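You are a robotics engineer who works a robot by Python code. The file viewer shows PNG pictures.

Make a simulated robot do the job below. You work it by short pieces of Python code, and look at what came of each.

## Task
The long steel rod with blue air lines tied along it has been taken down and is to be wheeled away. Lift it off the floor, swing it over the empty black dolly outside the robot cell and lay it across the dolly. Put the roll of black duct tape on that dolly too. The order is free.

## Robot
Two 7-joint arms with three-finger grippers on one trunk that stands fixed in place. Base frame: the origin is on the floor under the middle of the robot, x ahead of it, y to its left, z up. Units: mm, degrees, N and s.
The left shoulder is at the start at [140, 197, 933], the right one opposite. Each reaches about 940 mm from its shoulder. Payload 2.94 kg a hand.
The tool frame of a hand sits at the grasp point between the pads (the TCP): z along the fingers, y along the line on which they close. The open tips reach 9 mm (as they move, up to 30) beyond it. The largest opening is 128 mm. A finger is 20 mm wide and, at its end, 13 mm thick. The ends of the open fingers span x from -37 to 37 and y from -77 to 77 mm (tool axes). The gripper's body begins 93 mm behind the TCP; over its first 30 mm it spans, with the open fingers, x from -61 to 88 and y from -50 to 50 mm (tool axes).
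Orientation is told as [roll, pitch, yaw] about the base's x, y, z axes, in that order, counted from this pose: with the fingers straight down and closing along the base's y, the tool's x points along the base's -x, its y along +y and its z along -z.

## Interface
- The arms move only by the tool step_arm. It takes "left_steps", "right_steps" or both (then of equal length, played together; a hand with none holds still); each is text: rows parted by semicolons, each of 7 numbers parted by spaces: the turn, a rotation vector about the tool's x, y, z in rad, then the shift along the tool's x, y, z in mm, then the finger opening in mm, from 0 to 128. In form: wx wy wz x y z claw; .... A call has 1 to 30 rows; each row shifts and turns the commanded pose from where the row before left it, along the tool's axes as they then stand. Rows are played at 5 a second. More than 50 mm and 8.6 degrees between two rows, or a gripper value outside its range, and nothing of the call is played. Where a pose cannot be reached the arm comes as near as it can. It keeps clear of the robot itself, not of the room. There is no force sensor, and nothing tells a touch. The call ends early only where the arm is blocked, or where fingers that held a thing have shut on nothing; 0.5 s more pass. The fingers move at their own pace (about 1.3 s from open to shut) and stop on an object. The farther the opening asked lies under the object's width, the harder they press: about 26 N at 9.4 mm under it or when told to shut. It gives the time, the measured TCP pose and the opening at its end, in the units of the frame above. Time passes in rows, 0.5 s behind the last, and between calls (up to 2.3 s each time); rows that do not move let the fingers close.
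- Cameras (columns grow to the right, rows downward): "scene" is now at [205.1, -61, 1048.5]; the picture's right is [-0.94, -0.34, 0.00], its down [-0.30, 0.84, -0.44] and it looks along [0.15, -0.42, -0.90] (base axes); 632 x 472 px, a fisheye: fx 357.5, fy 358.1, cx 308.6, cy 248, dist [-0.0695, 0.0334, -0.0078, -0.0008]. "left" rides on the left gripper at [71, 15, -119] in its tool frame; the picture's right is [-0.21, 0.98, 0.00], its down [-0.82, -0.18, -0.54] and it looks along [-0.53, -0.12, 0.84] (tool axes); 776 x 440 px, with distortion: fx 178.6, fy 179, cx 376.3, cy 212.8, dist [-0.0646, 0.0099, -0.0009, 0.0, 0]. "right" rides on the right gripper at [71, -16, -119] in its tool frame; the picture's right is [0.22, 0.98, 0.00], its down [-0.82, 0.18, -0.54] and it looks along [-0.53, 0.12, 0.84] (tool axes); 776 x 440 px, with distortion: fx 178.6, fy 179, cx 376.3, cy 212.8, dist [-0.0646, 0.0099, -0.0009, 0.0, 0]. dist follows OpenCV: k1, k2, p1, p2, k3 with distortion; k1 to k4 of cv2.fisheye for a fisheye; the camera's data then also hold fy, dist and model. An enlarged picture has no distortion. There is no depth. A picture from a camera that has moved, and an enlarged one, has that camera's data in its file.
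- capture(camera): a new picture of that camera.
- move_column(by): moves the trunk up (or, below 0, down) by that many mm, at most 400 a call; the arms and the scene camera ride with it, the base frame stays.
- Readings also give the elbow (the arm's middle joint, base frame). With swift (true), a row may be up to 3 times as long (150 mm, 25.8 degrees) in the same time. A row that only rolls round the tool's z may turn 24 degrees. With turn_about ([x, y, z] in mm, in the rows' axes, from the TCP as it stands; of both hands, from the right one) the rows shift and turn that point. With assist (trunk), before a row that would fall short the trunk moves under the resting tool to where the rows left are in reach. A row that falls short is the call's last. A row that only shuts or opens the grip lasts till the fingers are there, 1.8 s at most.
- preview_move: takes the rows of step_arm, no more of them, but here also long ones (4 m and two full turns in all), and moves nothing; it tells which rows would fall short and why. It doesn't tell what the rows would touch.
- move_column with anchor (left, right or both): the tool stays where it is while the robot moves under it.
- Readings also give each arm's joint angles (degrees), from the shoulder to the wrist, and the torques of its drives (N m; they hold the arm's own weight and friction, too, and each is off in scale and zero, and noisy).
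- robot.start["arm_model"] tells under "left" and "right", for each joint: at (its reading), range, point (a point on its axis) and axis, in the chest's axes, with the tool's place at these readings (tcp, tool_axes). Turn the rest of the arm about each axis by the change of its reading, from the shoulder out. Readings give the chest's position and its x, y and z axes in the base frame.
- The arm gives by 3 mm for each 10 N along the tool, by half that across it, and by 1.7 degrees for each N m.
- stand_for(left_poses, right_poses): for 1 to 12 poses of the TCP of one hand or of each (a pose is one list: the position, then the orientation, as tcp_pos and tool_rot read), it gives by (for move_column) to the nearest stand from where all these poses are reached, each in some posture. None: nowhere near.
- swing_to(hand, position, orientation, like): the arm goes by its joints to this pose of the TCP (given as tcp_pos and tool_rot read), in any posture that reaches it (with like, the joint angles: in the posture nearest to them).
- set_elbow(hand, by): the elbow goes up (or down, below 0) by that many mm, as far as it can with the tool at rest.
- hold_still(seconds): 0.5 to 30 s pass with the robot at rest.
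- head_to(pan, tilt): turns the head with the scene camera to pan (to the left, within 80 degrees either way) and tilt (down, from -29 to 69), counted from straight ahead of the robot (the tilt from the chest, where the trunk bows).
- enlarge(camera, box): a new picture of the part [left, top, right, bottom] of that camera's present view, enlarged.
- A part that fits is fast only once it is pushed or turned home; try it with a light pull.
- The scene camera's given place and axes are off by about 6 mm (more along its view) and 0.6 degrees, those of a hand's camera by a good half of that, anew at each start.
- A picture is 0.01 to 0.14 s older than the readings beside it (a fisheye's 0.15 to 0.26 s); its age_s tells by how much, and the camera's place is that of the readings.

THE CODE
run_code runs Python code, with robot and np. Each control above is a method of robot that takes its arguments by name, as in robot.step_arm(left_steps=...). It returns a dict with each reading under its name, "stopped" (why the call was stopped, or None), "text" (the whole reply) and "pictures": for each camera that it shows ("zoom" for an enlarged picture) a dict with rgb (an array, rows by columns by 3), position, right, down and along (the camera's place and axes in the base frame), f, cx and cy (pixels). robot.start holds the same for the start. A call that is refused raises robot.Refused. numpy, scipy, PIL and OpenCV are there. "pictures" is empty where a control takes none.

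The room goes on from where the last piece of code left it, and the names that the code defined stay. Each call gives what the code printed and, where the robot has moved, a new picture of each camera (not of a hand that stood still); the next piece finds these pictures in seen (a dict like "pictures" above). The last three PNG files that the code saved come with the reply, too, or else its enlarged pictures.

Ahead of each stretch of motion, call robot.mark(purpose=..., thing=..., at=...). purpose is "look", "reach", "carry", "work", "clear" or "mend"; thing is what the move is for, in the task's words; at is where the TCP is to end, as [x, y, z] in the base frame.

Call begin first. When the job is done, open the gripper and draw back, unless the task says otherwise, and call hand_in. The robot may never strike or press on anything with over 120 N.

Request:
begin()

```text
The code runs in /workdir/runs/start0.
time: 0.0
left_tcp_pos: [407.8, -68.4, 357.3]
left_tool_rot: [0.0, 0.0, 0.0]
left_gripper_width: 128.0
left_joint angles: [43.4, 1.6, -31.0, 98.0, -2.6, -99.6, 42.3]
left_joint torques: [9.42, -5.94, -0.53, 8.74, -0.09, -0.16, 0.09]
left_elbow: [159.4, 159.0, 568.9]
right_tcp_pos: [232.8, -339.9, 352.8]
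right_tool_rot: [0.1, 0.0, 0.0]
right_gripper_width: 127.7
right_joint angles: [-3.8, 29.3, 6.5, 122.4, 26.4, -75.8, 9.6]
right_joint torques: [-7.0, 7.8, 4.05, 8.33, 0.04, -0.02, -0.09]
right_elbow: [-81.9, -379.0, 700.6]
trunk travel left (down, up): [-156.0, 391.0]
chest position: [110.6, 0.2, 952.5]
chest axes: [[0.7413, 0.0, -0.6711], [0.0, 1.0, 0.0], [0.6711, 0.0, 0.7413]]
head pan, tilt: [-70.3, 63.8]
at 0 s; pictures: scene, right, left
```

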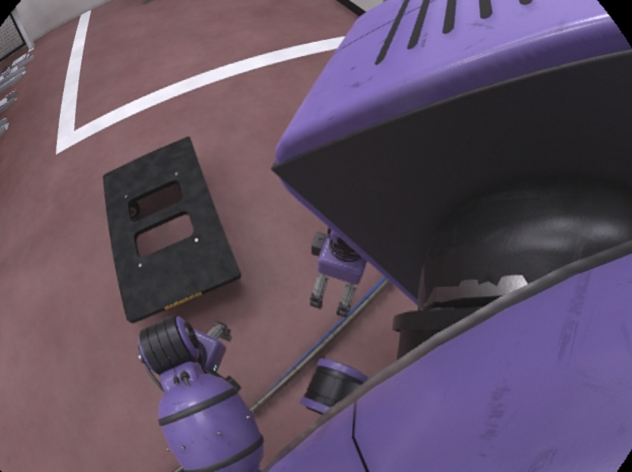

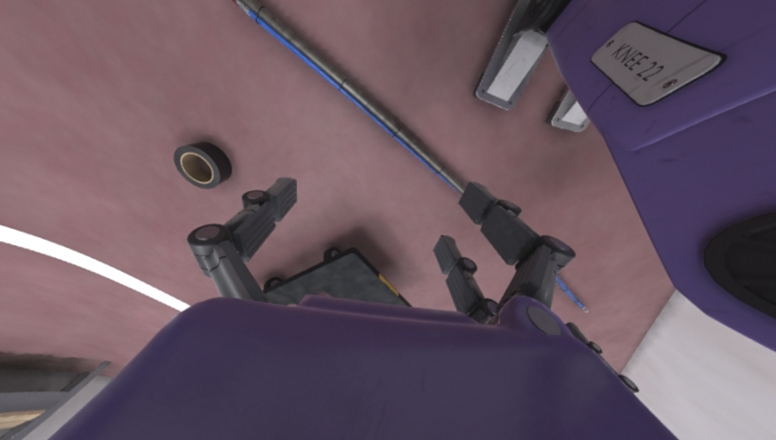

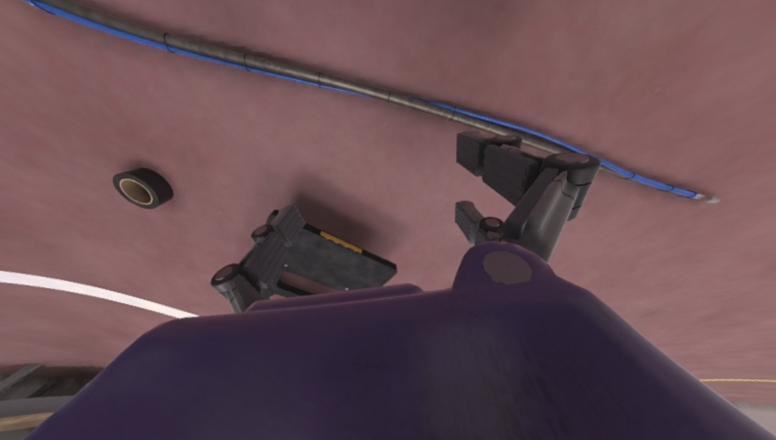

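```python
s=robot.start
for k,v in s.items():
    if k not in('pictures','text'): print(k,v)
for c,p in s['pictures'].items():
    print(c,{k:v for k,v in p.items() if k!='rgb'})
from PIL import Image
for c,p in s['pictures'].items():
    im=Image.fromarray(p['rgb']); im.resize((im.width*2,im.height*2),Image.BICUBIC).save(f'{c}0.png')
import os;print(os.getcwd())
```

```text
stopped None
time 0.0
left_tcp_pos [407.8, -68.4, 357.3]
left_tool_rot [0.0, 0.0, 0.0]
left_gripper_width 128.0
left_joint angles [43.4, 1.6, -31.0, 98.0, -2.6, -99.6, 42.3]
left_joint torques [9.42, -5.94, -0.53, 8.74, -0.09, -0.16, 0.09]
left_elbow [159.4, 159.0, 568.9]
right_tcp_pos [232.8, -339.9, 352.8]
right_tool_rot [0.1, 0.0, 0.0]
right_gripper_width 127.7
right_joint angles [-3.8, 29.3, 6.5, 122.4, 26.4, -75.8, 9.6]
right_joint torques [-7.0, 7.8, 4.05, 8.33, 0.04, -0.02, -0.09]
right_elbow [-81.9, -379.0, 700.6]
trunk travel left (down, up) [-156.0, 391.0]
chest position [110.6, 0.2, 952.5]
chest axes [[0.7413, 0.0, -0.6711], [0.0, 1.0, 0.0], [0.6711, 0.0, 0.7413]]
head pan, tilt [-70.3, 63.8]
arm_model {'left': {'at': [43.45, 1.59, -30.99, 98.01, -2.56, -99.55, 42.34], 'range': [[-66.0, 170.0], [-23.0, 147.0], [-147.0, 147.0], [2.0, 144.0], [-164.0, 164.0], [-115.0, 115.0], [-172.0, 172.0]], 'point': [[20.0, 125.6, 0.0], [34.8, 196.8, 5.6], [107.2, 191.4, -76.0], [292.4, 157.4, -250.4], [361.4, 81.5, -205.6], [459.6, -70.3, -65.8], [496.5, -70.3, -106.6]], 'axis': [[0.0, -0.9553, -0.2955], [0.726, -0.2032, 0.6569], [-0.6623, 0.0502, 0.7475], [-0.5323, -0.7336, -0.4224], [-0.4298, 0.6641, -0.6117], [-0.4992, -0.7393, -0.4519], [-0.6706, -0.0006, 0.7418]], 'slides': [False, False, False, False, False, False, False], 'tcp': [619.2, -70.1, -242.3], 'tool_axes': [[-0.7418, -0.0002, -0.6706], [-0.0006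, 1.0, 0.0003], [0.6706, 0.0006, -0.7418]]}, 'right': {'at': [-3.82, 29.32, 6.46, 122.39, 26.42, -75.8, 9.63], 'range': [[-66.0, 170.0], [-23.0, 147.0], [-147.0, 147.0], [2.0, 144.0], [-164.0, 164.0], [-115.0, 115.0], [-172.0, 172.0]], 'point': [[20.0, -125.6, 0.0], [18.6, -198.6, 0.0], [11.5, -252.0, -94.9], [25.9, -380.3, -316.8], [134.7, -377.7, -290.6], [334.3, -340.5, -185.7], [371.2, -340.5, -226.5]], 'axis': [[0.0, -0.9553, 0.2955], [-0.9978, 0.0197, 0.0636], [-0.0651, -0.4891, -0.8698], [-0.0984, -0.8643, 0.4933], [0.8734, 0.1626, 0.4591], [0.1241, -0.9858, 0.1131], [0.6708, -0.0006, -0.7417]], 'slides': [False, False, False, False, False, False, False], 'tcp': [493.9, -340.6, -362.2], 'tool_axes': [[-0.7417, -0.0007, -0.6708], [-0.0001, 1.0, -0.0009], [0.6708, -0.0006, -0.7417]]}}
scene {'position': array([ 205.1,  -61. , 1048.5]), 'right': array([-0.9416, -0.3366,  0.    ]), 'down': array([-0.302 ,  0.8446, -0.4421]), 'along': array([ 0.1488, -0.4163, -0.897 ]), 'f': 357.5, 'cx': 308.6, 'cy': 248.0, 'fy': 358.1, 'dist': array([-0.0695,  0.0334, -0.0078, -0.0008]), 'model': 'fisheye', 'age_s': 0.237}
right {'position': array([ 163.5, -355.9,  470.5]), 'right': array([-2.134e-01,  9.770e-01, -8.000e-04]), 'down': array([0.8227, 0.1801, 0.5392]), 'along': array([ 0.5269,  0.1144, -0.8422]), 'f': 178.6, 'cx': 376.3, 'cy': 212.8, 'fy': 179.0, 'dist': array([-0.0646,  0.0099, -0.0009,  0.    ,  0.    ]), 'model': 'radial', 'age_s': 0.113}
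left {'position': array([337.5, -55.6, 476.9]), 'right': array([0.2139, 0.9769, 0.0013]), 'down': array([ 0.8214, -0.1805,  0.541 ]), 'along': array([ 0.5287, -0.1145, -0.841 ]), 'f': 178.6, 'cx': 376.3, 'cy': 212.8, 'fy': 179.0, 'dist': array([-0.0646,  0.0099, -0.0009,  0.    ,  0.    ]), 'model': 'radial', 'age_s': 0.089}
/workdir/runs/start0
at 0 s; pictures: scene0.png, right0.png, left0.png
```

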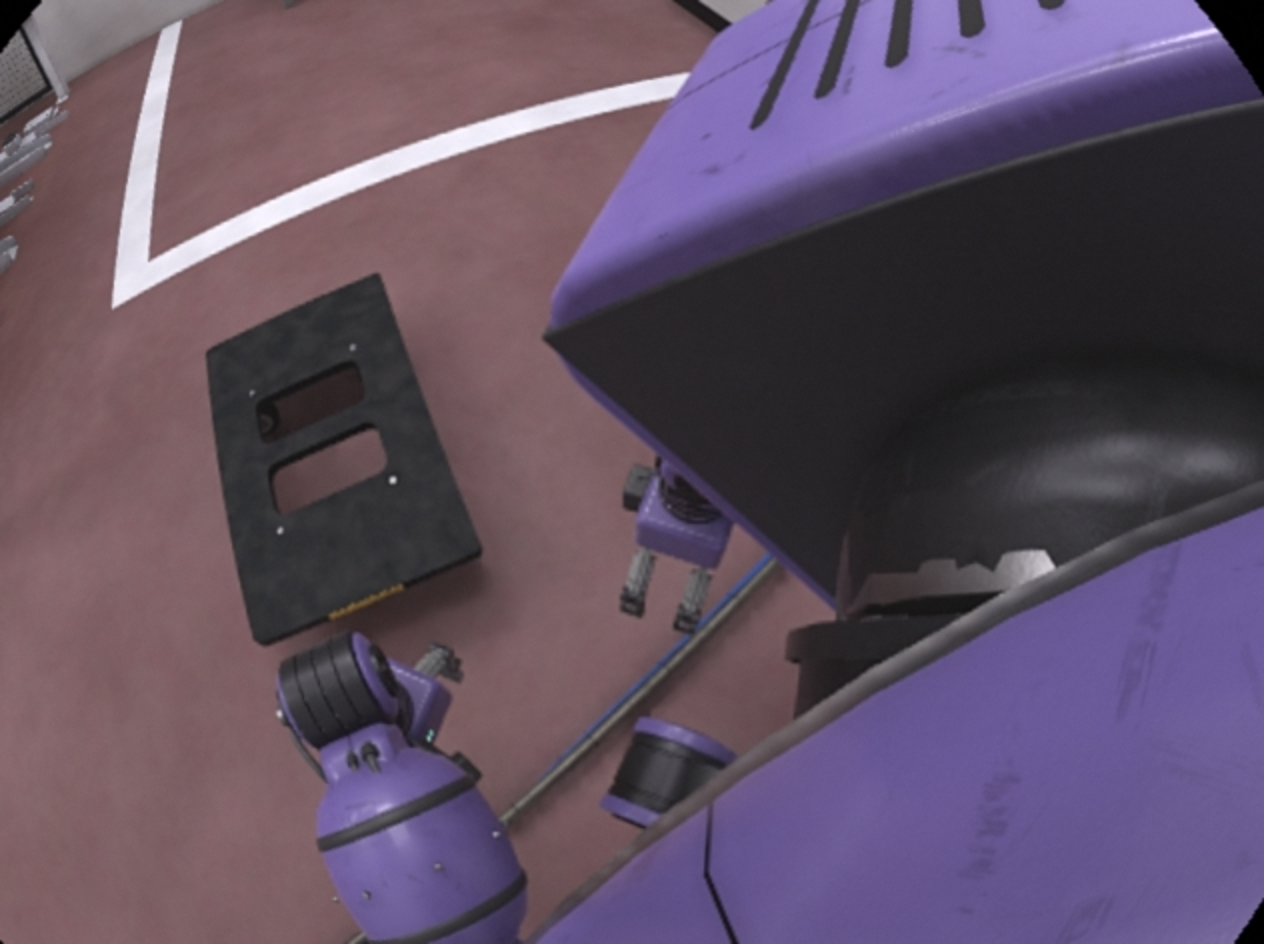

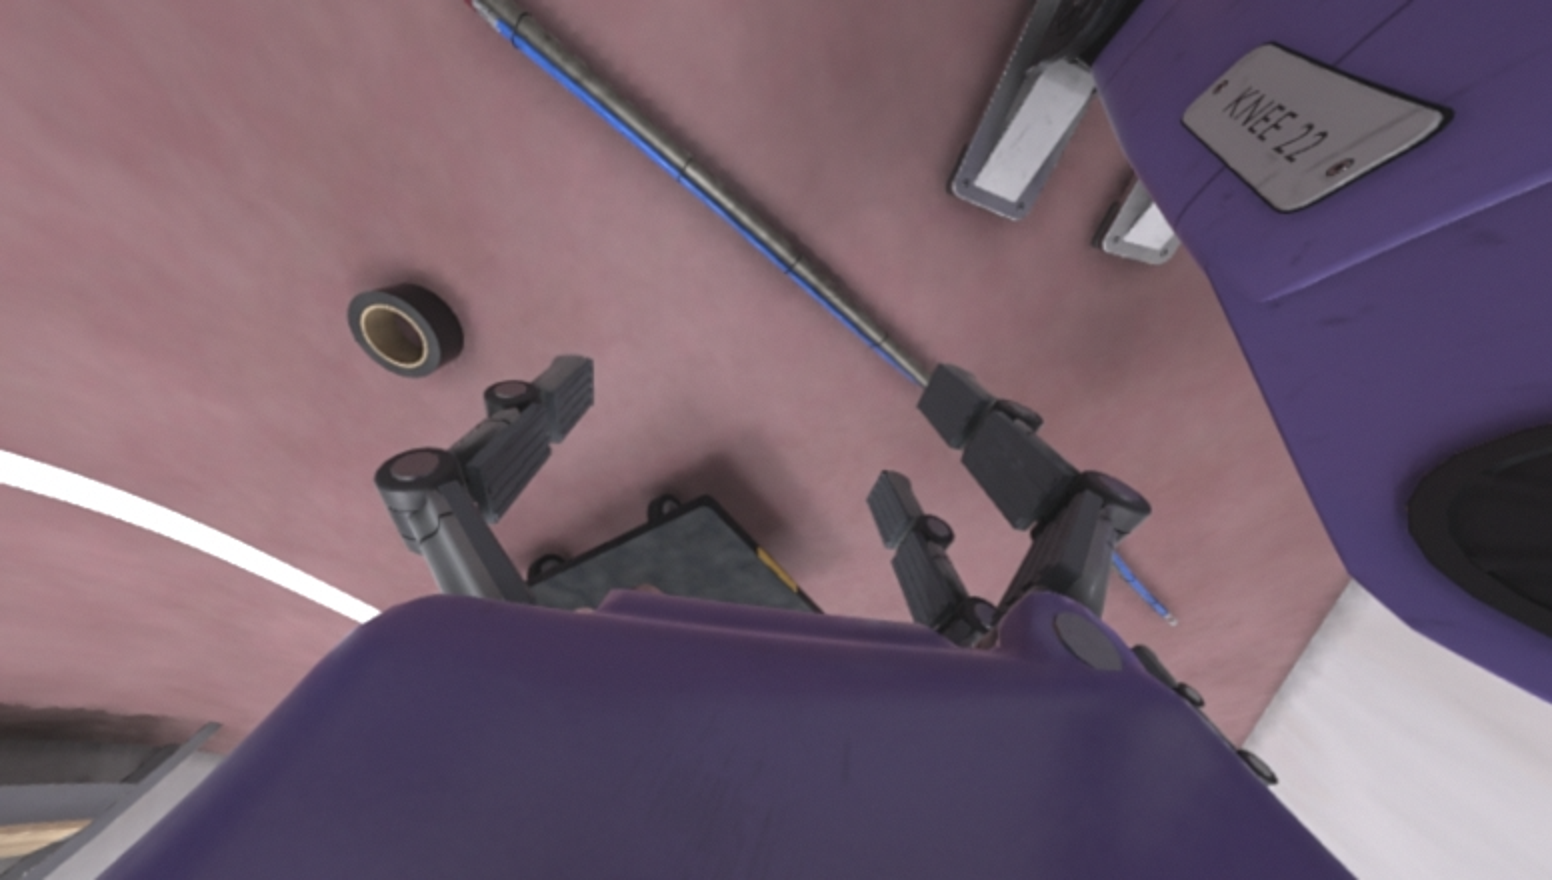

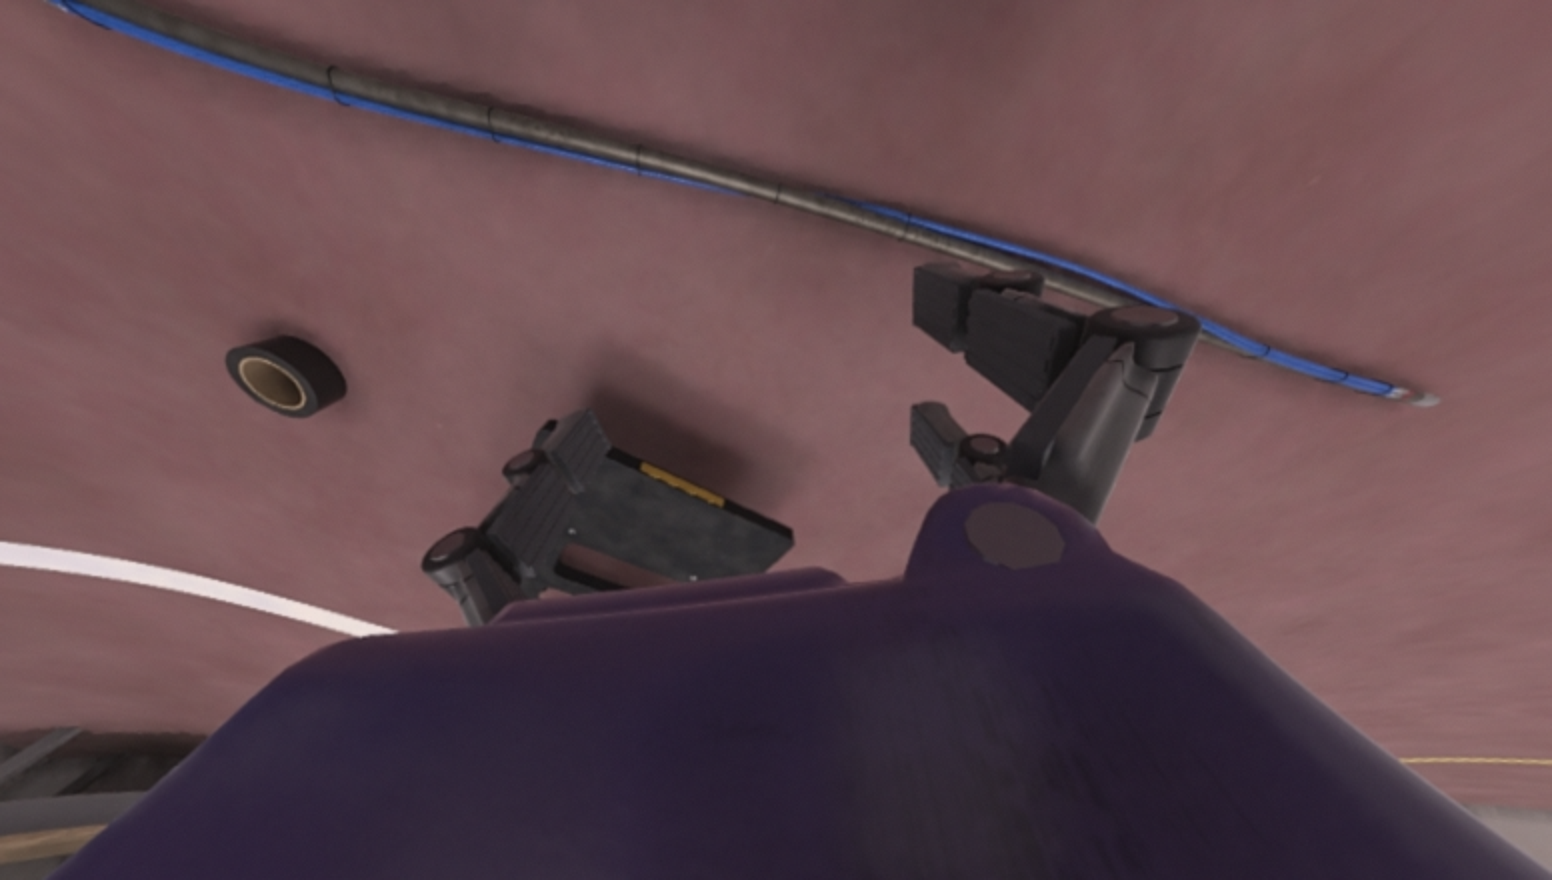

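```python
import cv2
from scipy.spatial.transform import Rotation as Rot
def Kmat(p): return np.array([[p['f'],0,p['cx']],[0,p.get('fy',p['f']),p['cy']],[0,0,1.]])
def Rcam(p): return np.array([p['right'],p['down'],p['along']]).T
def ray(p,uv):
    uv=np.array(uv,float).reshape(-1,1,2)
    m=p.get('model')
    if m=='fisheye': n=cv2.fisheye.undistortPoints(uv,Kmat(p),np.array(p['dist'],float))
    elif p.get('dist') is not None: n=cv2.undistortPointsIter(uv,Kmat(p),np.array(p['dist'],float),None,None,(cv2.TERM_CRITERIA_COUNT|cv2.TERM_CRITERIA_EPS,200,1e-9))
    else: n=cv2.undistortPoints(uv,Kmat(p),None)
    n=n.reshape(-1,2); d=np.c_[n,np.ones(len(n))]@Rcam(p).T
    return d/np.linalg.norm(d,axis=1,keepdims=True)
def onz(p,uv,z=0):
    d=ray(p,uv); o=np.array(p['position']); return o+d*((z-o[2])/d[:,2])[:,None]
def proj(p,P):
    P=np.array(P,float).reshape(-1,3); c=(P-np.array(p['position']))@Rcam(p)
    x=c[:,0]/c[:,2]; y=c[:,1]/c[:,2]; m=p.get('model'); bad=c[:,2]<=1
    if m=='fisheye':
        r=np.hypot(c[:,0],c[:,1]); th=np.arctan2(r,c[:,2]); k=p['dist']
        td=th*(1+k[0]*th**2+k[1]*th**4+k[2]*th**6+k[3]*th**8); x=c[:,0]/np.maximum(r,1e-9)*td; y=c[:,1]/np.maximum(r,1e-9)*td; bad=th>1.4
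    elif p.get('dist') is not None:
        k1,k2,p1,p2,k3=p['dist']; r2=x*x+y*y; f=1+k1*r2+k2*r2**2+k3*r2**3
        x,y=x*f+2*p1*x*y+p2*(r2+2*x*x), y*f+p1*(r2+2*y*y)+2*p2*x*y
    uv=np.c_[p['f']*x+p['cx'],p.get('fy',p['f'])*y+p['cy']]; uv[bad]=-1e4
    return uv
def tri(obs):
    A=np.zeros((3,3));b=np.zeros(3)
    for p,uv in obs:
        d=ray(p,uv)[0];M=np.eye(3)-np.outer(d,d);A+=M;b+=M@np.array(p['position'])
    X=np.linalg.solve(A,b)
    return X,[float(np.linalg.norm(np.cross(ray(p,uv)[0],X-np.array(p['position'])))) for p,uv in obs]
def top(p,z,xr=(-500,1500),yr=(-1400,1200),s=2.0,name=None,grid=100):
    xs=np.arange(xr[1],xr[0],-s); ys=np.arange(yr[1],yr[0],-s)
    X,Y=np.meshgrid(xs,ys,indexing='ij')
    uv=proj(p,np.c_[X.ravel(),Y.ravel(),np.full(X.size,z)]).astype(np.float32).reshape(*X.shape,2)
    im=cv2.remap(p['rgb'],uv[...,0],uv[...,1],cv2.INTER_CUBIC).copy()
    ov=im.copy()
    for x in range(int(np.ceil(xr[0]/grid))*grid,xr[1],grid):
        r=int(round((xr[1]-x)/s)); cv2.line(ov,(0,r),(im.shape[1],r),(0,255,0),1)
    for y in range(int(np.ceil(yr[0]/grid))*grid,yr[1],grid):
        c=int(round((yr[1]-y)/s)); cv2.line(ov,(c,0),(c,im.shape[0]),(0,255,0),1)
    im=cv2.addWeighted(im,.8,ov,.2,0)
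    for x in range(int(np.ceil(xr[0]/grid))*grid,xr[1],grid):
        cv2.putText(im,str(x),(2,int((xr[1]-x)/s)),0,.4,(255,255,0))
    for y in range(int(np.ceil(yr[0]/grid))*grid,yr[1],grid):
        cv2.putText(im,str(y),(int((yr[1]-y)/s),12),0,.35,(255,255,0))
    if name: Image.fromarray(im).save(name)
    return im
P0=s['pictures']
for c in P0: top(P0[c],10,name=f'top_{c}.png')
```

```text
at 0 s; pictures: top_scene.png, top_right.png, top_left.png
```

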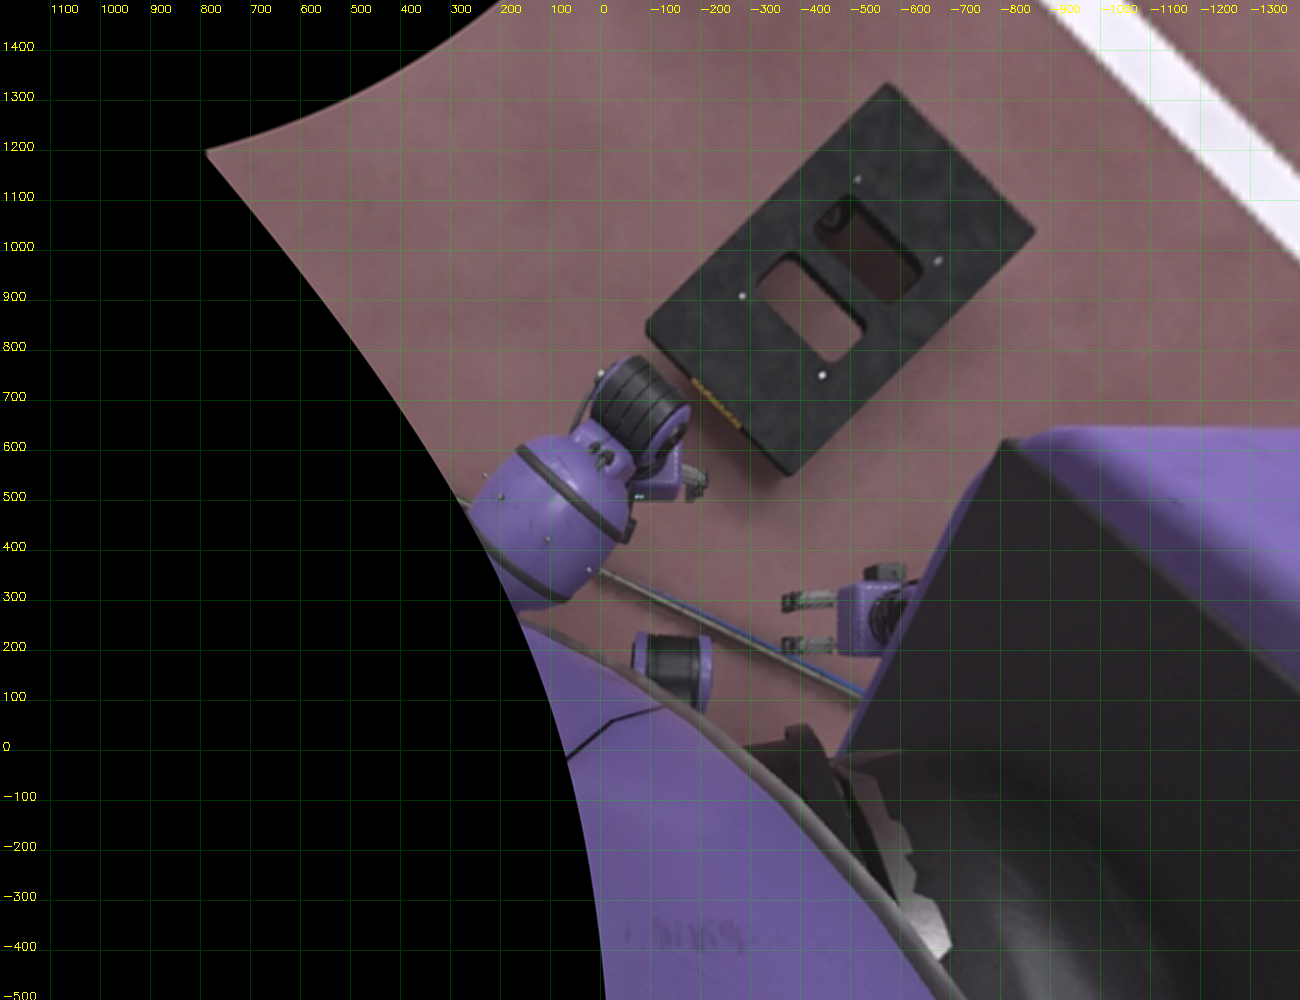

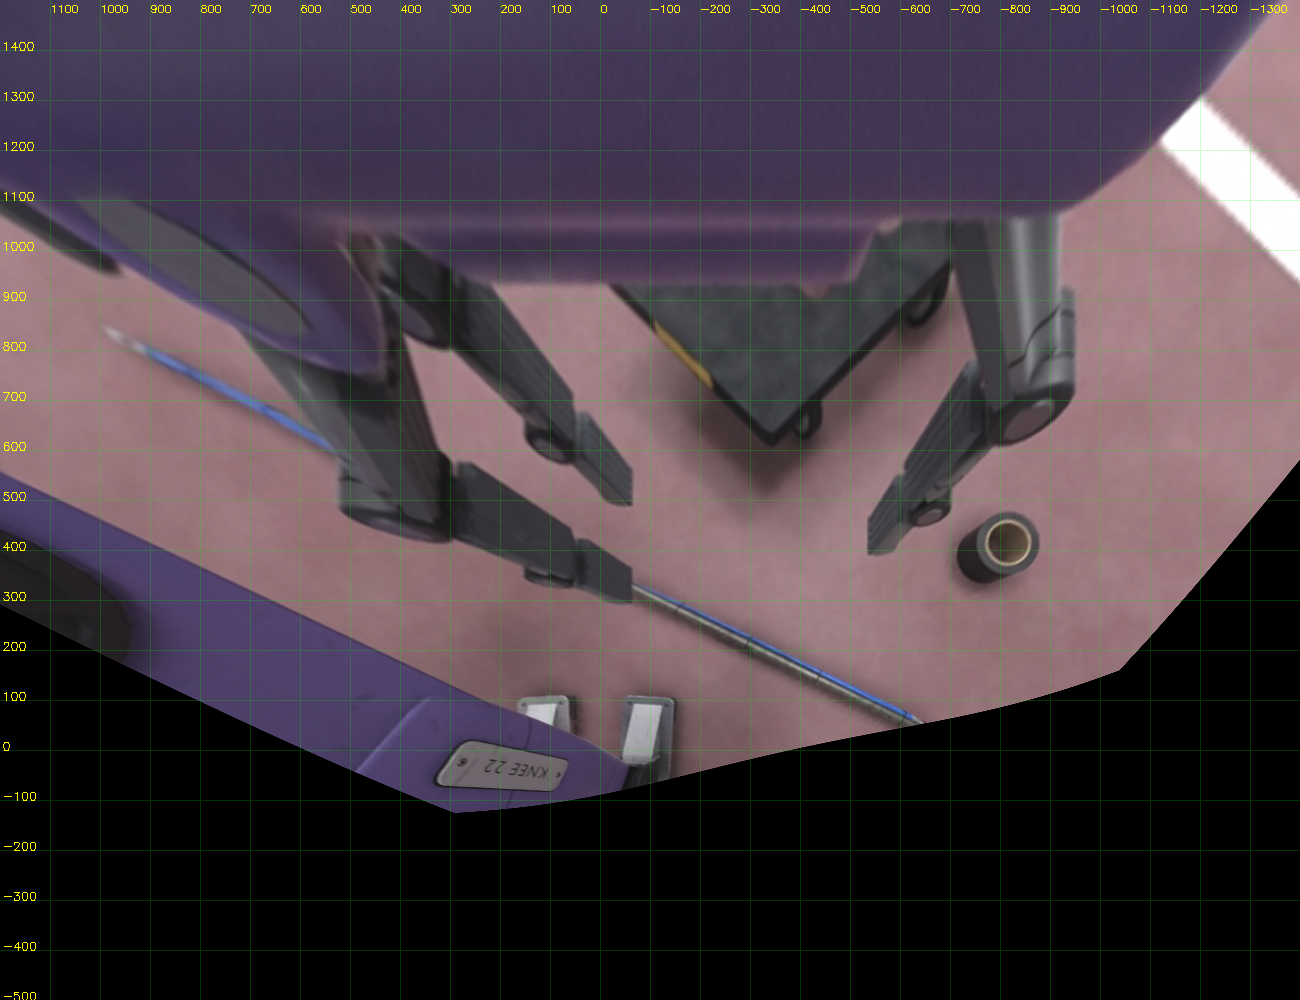

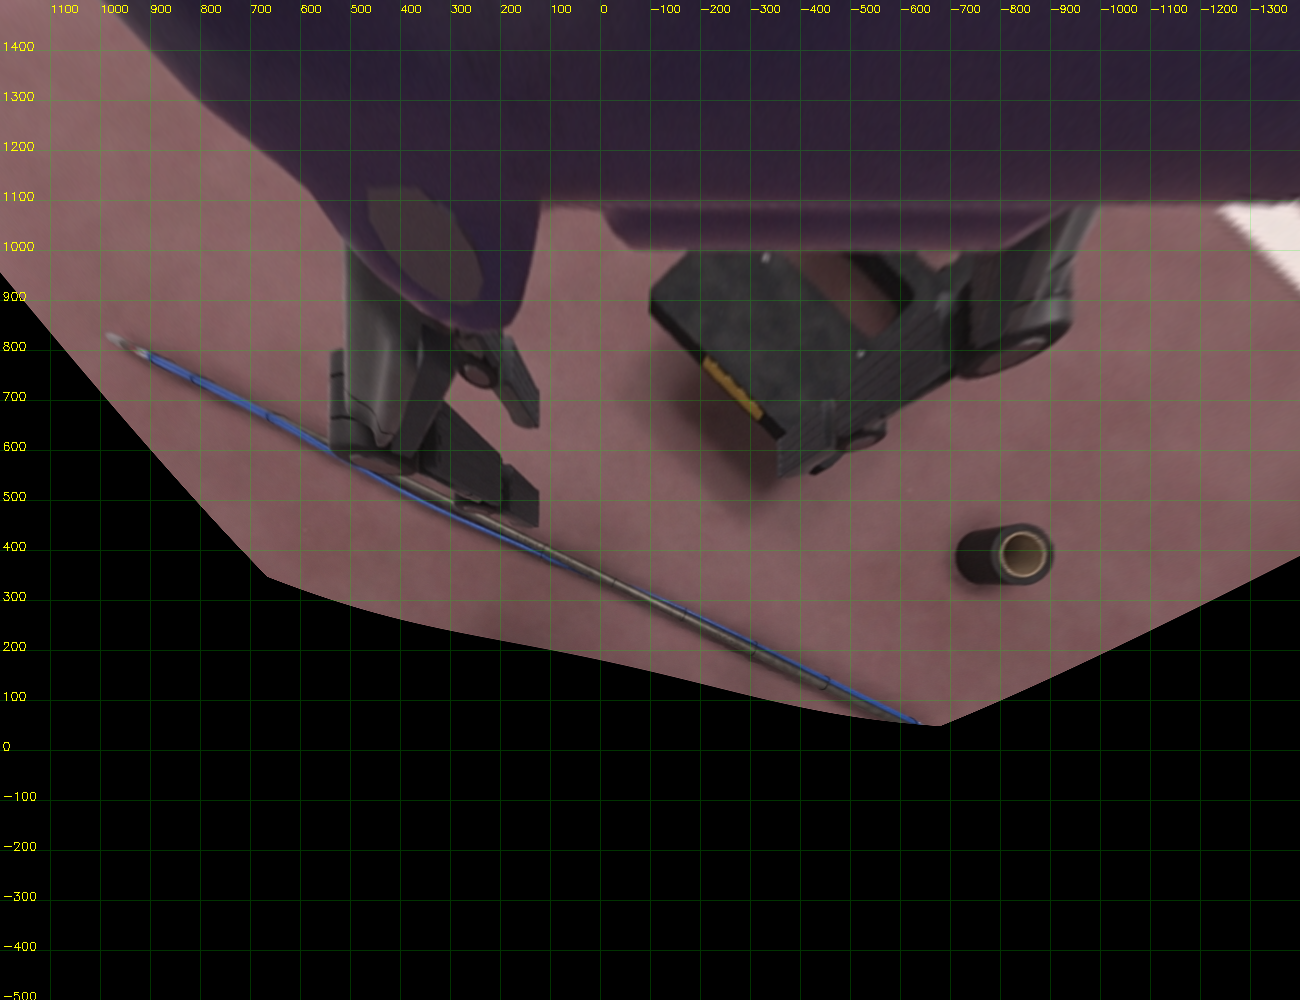

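```python
z0=robot.enlarge(camera='scene',box=[80,120,280,330])['pictures']['zoom']
print({k:v for k,v in z0.items() if k!='rgb'},z0['rgb'].shape)
Image.fromarray(z0['rgb']).save('z0.png')
robot.mark(purpose='look',thing='steel rod and dolly',at=[407.8,-68.4,357.3])
r=robot.head_to(pan=0,tilt=15)
print(r['text'])
S1=robot.capture(camera='scene')['pictures']['scene']
def big(p,name,k=2):
    im=Image.fromarray(p['rgb']); im.resize((im.width*k,im.height*k),Image.BICUBIC).save(name)
big(S1,'s1.png'); top(S1,10,xr=(-500,2200),yr=(-1700,1700),s=2.5,name='t1.png')
```

```text
{'position': array([ 205.1,  -61. , 1048.5]), 'right': array([-0.9416, -0.3366,  0.    ]), 'down': array([-0.302 ,  0.8446, -0.4421]), 'along': array([ 0.1488, -0.4163, -0.897 ]), 'f': 851.2, 'cx': 699.9, 'cy': 391.1, 'age_s': 0.237} (632, 632, 3)
time: 2.4
left_tcp_pos: [407.8, -68.5, 357.4]
left_tool_rot: [0.0, 0.0, 0.0]
left_gripper_width: 128.0
left_joint angles: [43.4, 1.6, -31.0, 98.0, -2.6, -99.6, 42.3]
left_joint torques: [9.23, -5.95, -0.62, 8.68, -0.11, -0.17, 0.07]
left_elbow: [159.4, 159.0, 568.9]
right_tcp_pos: [232.8, -339.9, 352.8]
right_tool_rot: [0.1, 0.0, 0.0]
right_gripper_width: 127.7
right_joint angles: [-3.8, 29.3, 6.5, 122.4, 26.4, -75.8, 9.6]
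right_joint torques: [-6.89, 7.78, 3.91, 8.41, 0.04, -0.02, -0.08]
right_elbow: [-81.9, -379.0, 700.6]
trunk travel left (down, up): [-156.0, 391.0]
chest position: [110.6, 0.2, 952.5]
chest axes: [[0.7413, 0.0, -0.6711], [0.0, 1.0, 0.0], [0.6711, 0.0, 0.7413]]
head pan, tilt: [0.1, 15.1]
at 2 s; pictures: scene, z0.png, s1.png, t1.png
```

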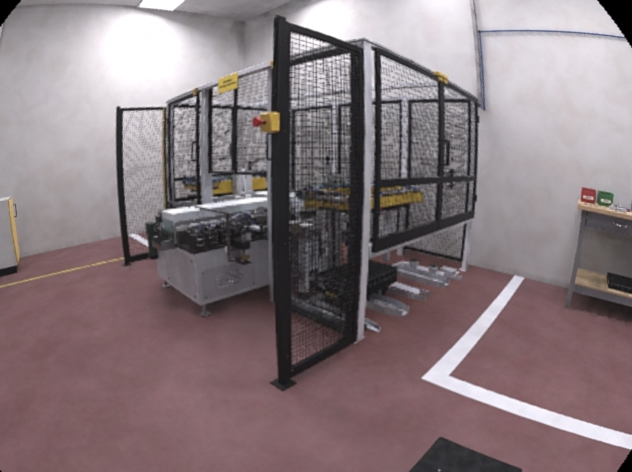

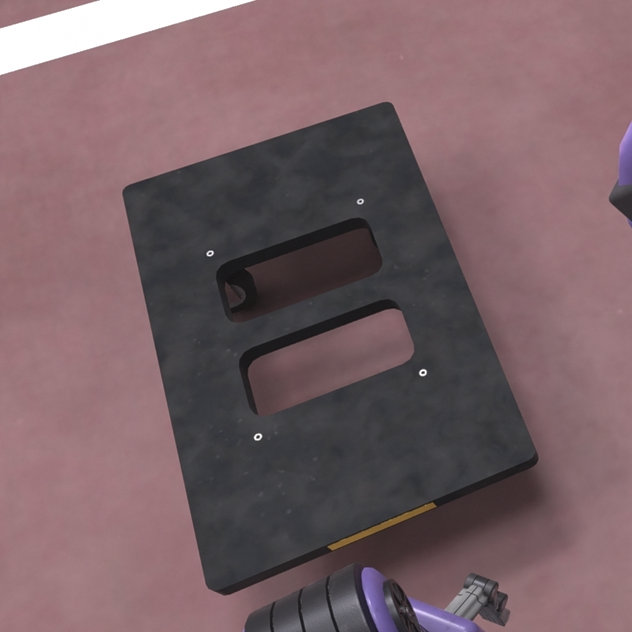

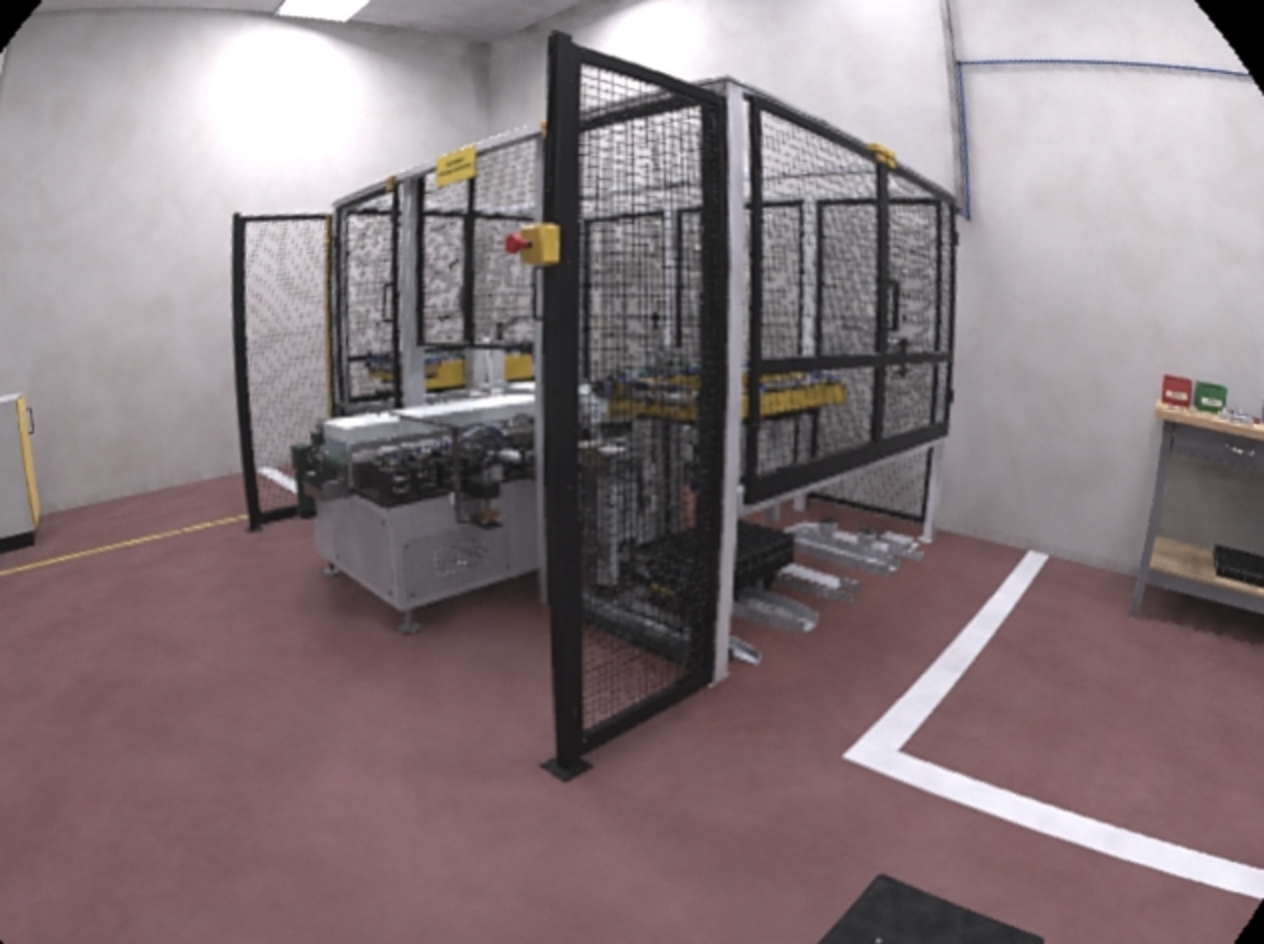

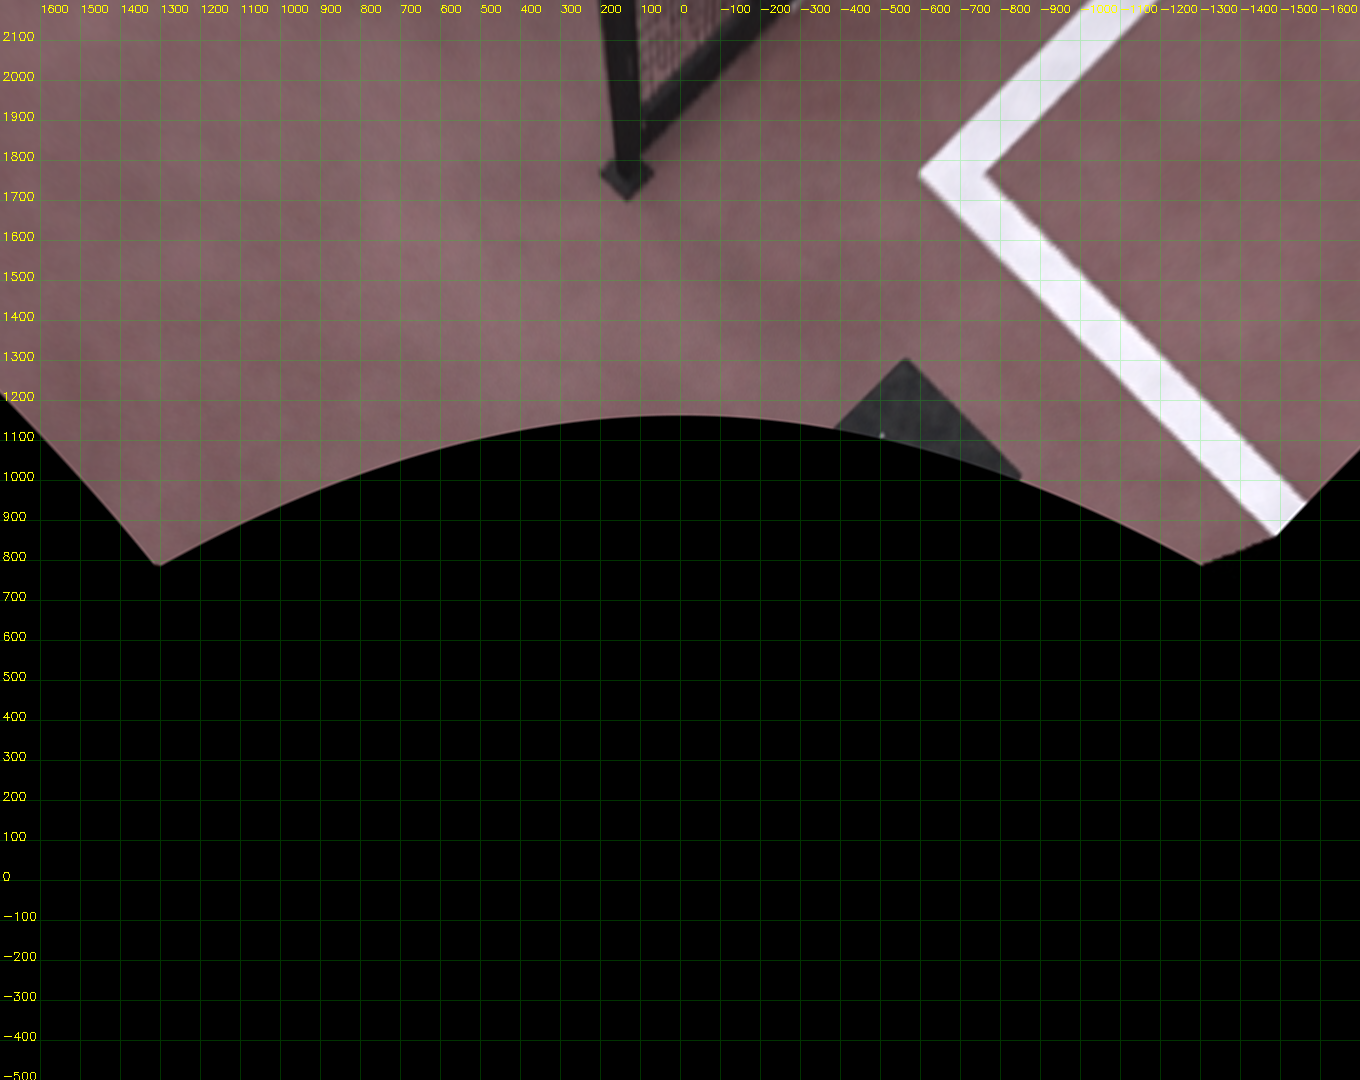

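```python
print({k:v for k,v in S1.items() if k!='rgb'})
r=robot.head_to(pan=0,tilt=66)
S2=robot.capture(camera='scene')['pictures']['scene']
print({k:v for k,v in S2.items() if k!='rgb'})
big(S2,'s2.png'); top(S2,10,name='t2.png')
```

```text
{'position': array([2.8230e+02, 1.0000e-01, 1.1227e+03]), 'right': array([ 0.0011, -1.    ,  0.    ]), 'down': array([-2.597e-01, -3.000e-04, -9.657e-01]), 'along': array([ 0.9657,  0.001 , -0.2597]), 'f': 357.5, 'cx': 308.6, 'cy': 248.0, 'fy': 358.1, 'dist': array([-0.0695,  0.0334, -0.0078, -0.0008]), 'model': 'fisheye', 'age_s': 0.235}
{'position': array([ 245.2,    0. , 1046.1]), 'right': array([ 0.0011, -1.    ,  0.    ]), 'down': array([-0.9133, -0.001 , -0.4074]), 'along': array([ 4.074e-01,  5.000e-04, -9.133e-01]), 'f': 357.5, 'cx': 308.6, 'cy': 248.0, 'fy': 358.1, 'dist': array([-0.0695,  0.0334, -0.0078, -0.0008]), 'model': 'fisheye', 'age_s': 0.231}
at 4 s; pictures: scene, s2.png, t2.png
```

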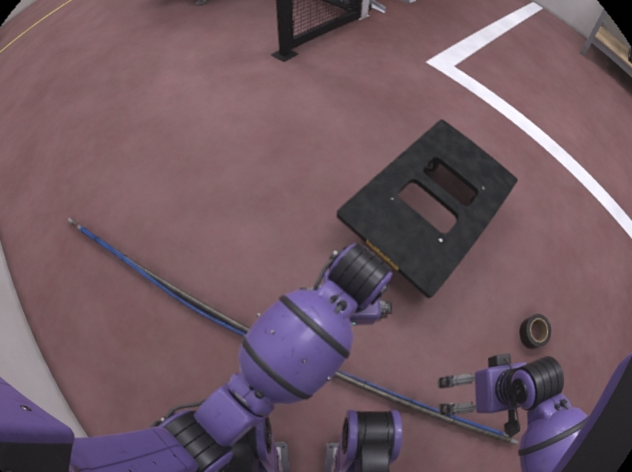

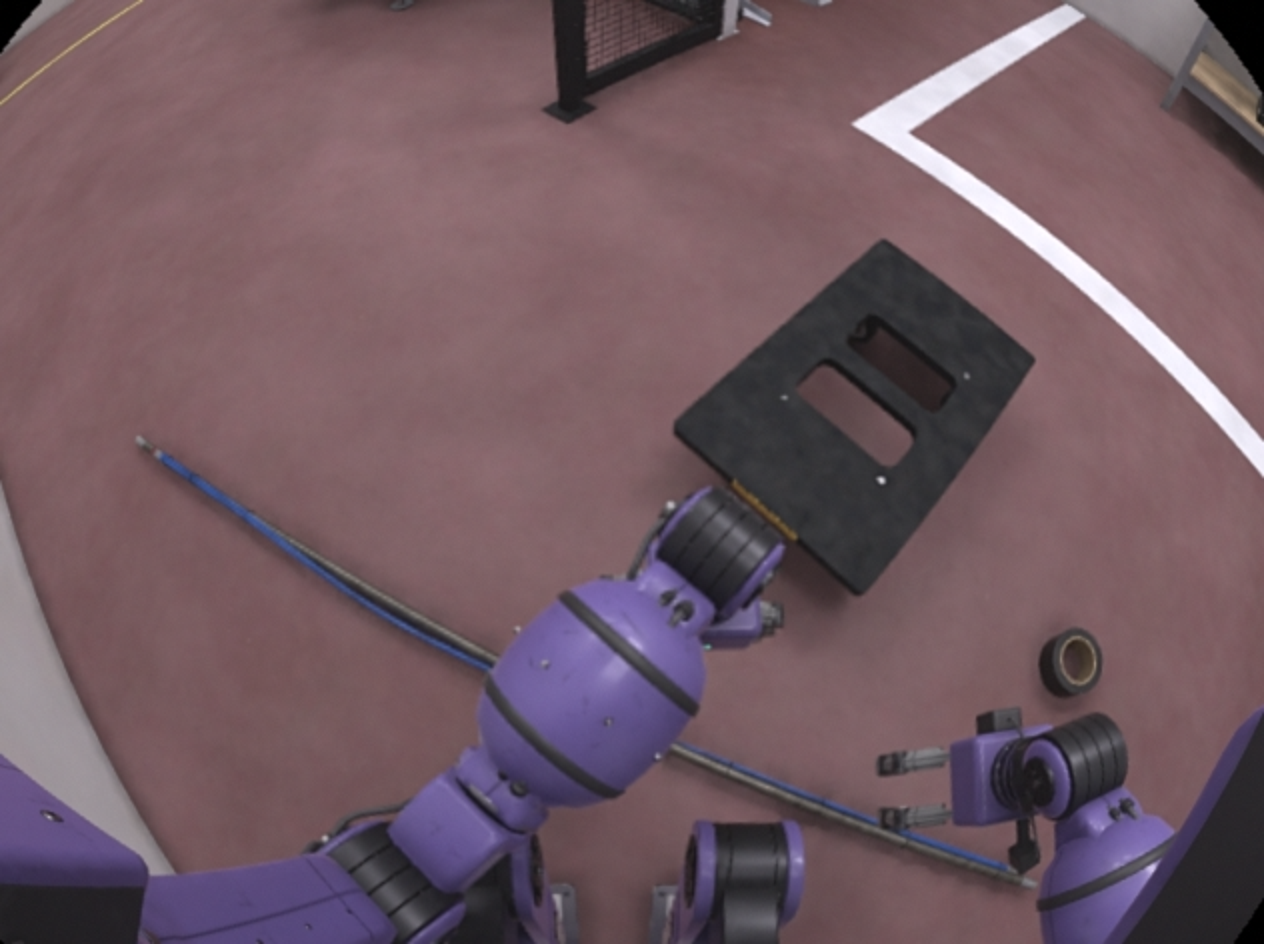

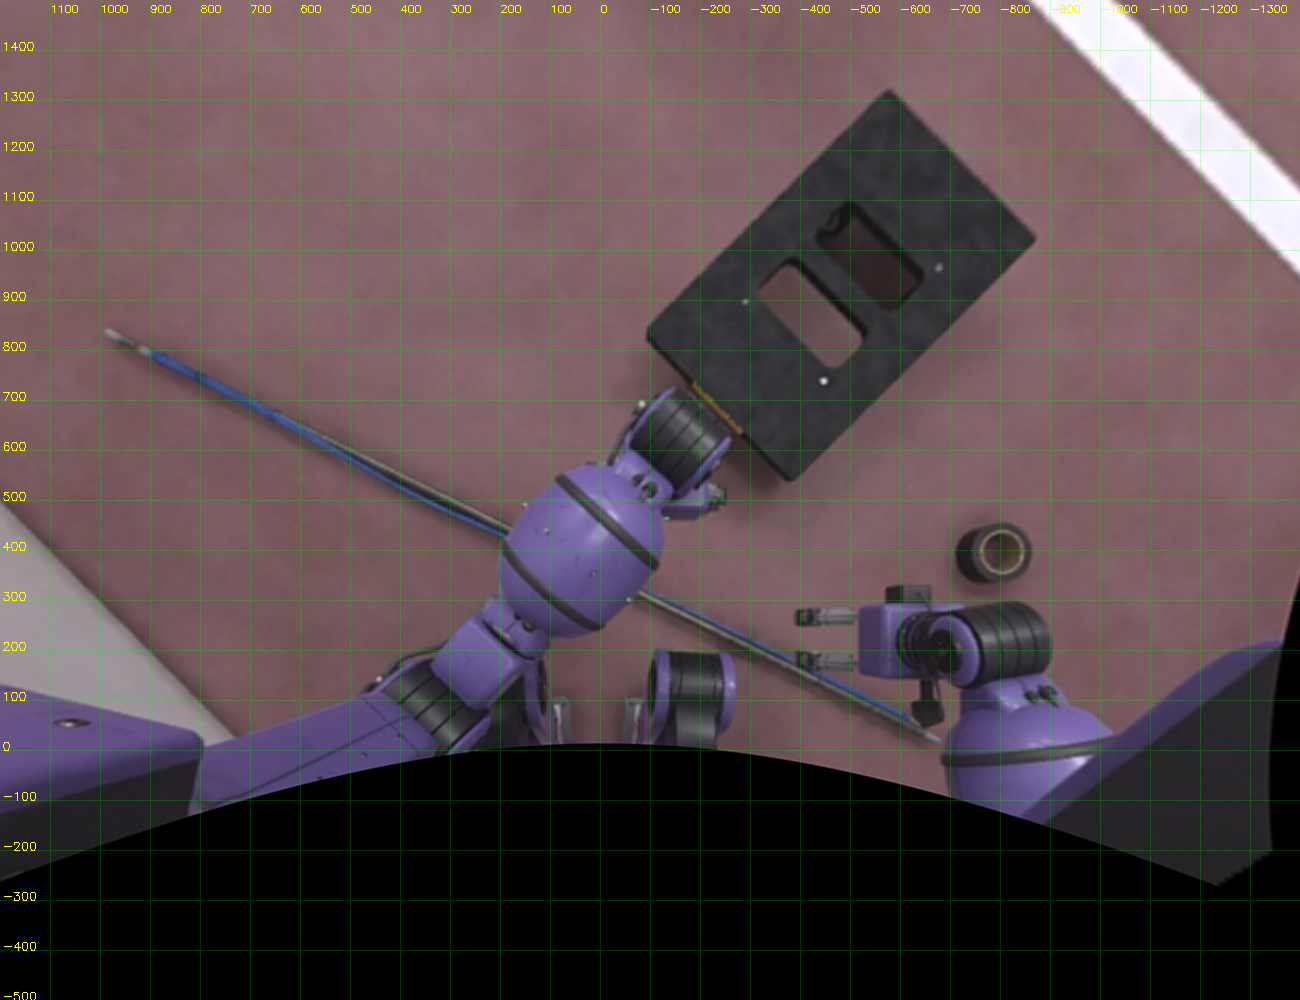

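```python
def zoom(cam,box,name):
    z=robot.enlarge(camera=cam,box=[int(b) for b in box])['pictures']['zoom']; Image.fromarray(z['rgb']).save(name); return z
zA=zoom('scene',[55,190,160,295],'zA.png')
zB=zoom('scene',[440,370,540,470],'zB.png')
zC=zoom('left',[330,30,560,170],'zC.png')
```

```text
at 4 s; pictures: zA.png, zB.png, zC.png
```

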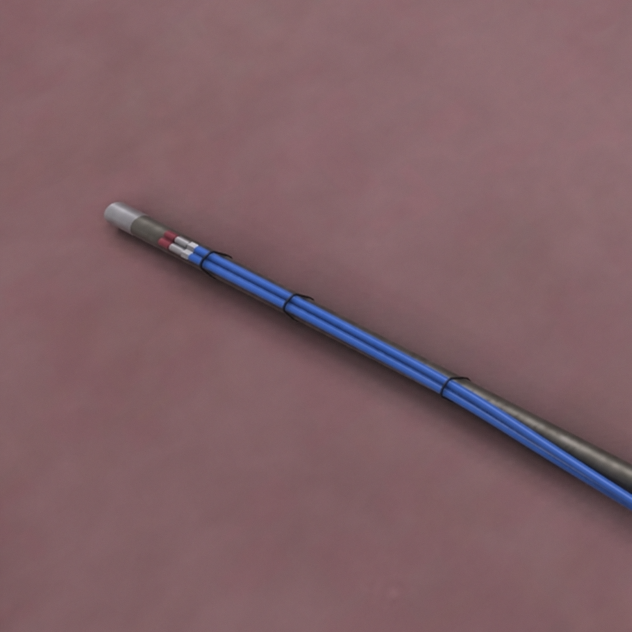

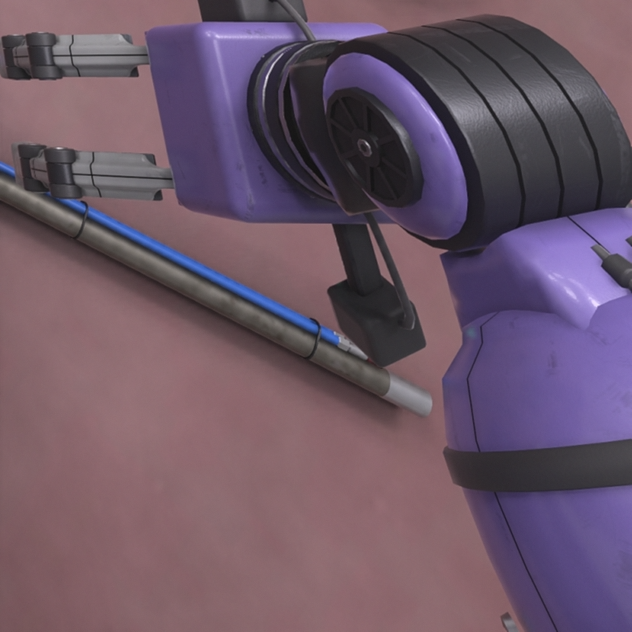

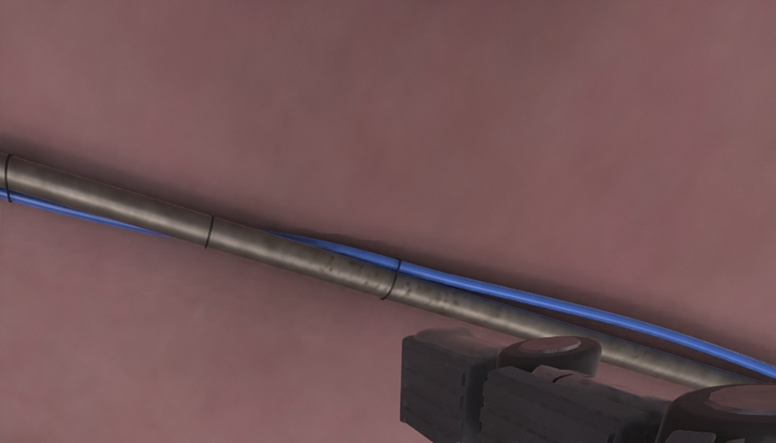

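```python
np.set_printoptions(precision=1,suppress=True)
for zz in (10,15,20):
    a=onz(zA,[109,211],zz)[0]; b=onz(zB,[430,406],zz)[0]; print(zz,a,b,np.linalg.norm(a-b),(a+b)/2,np.degrees(np.arctan2(*(a-b)[[1,0]])))
    print(onz(zC,[[212,216],[207,248]],zz), onz(zB,[[387,369],[378,396]],zz))
zD=zoom('scene',[325,105,530,310],'zD.png')
zE=zoom('left',[240,190,420,310],'zE.png')
zF=zoom('right',[250,220,430,320],'zF.png')
```

```text
10 [831.7 983.2  10. ] [  17.8 -679.5   10. ] 1851.1918905050727 [424.7 151.8  10. ] 63.916419409951864
[[327.4 -22.   10. ]
 [347.1 -29.5  10. ]] [[  41.4 -653.8   10. ]
 [  24.1 -641.6   10. ]]
15 [828.9 978.4  15. ] [  18.9 -676.2   15. ] 1842.2584290124316 [423.9 151.1  15. ] 63.916419409951864
[[327.5 -22.4  15. ]
 [347.  -29.8  15. ]] [[  42.3 -650.6   15. ]
 [  25.1 -638.5   15. ]]
20 [826.  973.7  20. ] [  20.  -672.9   20. ] 1833.3249675197908 [423.  150.4  20. ] 63.916419409951864
[[327.6 -22.7  20. ]
 [346.9 -30.1  20. ]] [[  43.3 -647.5   20. ]
 [  26.2 -635.4   20. ]]
at 4 s; pictures: zD.png, zE.png, zF.png
```

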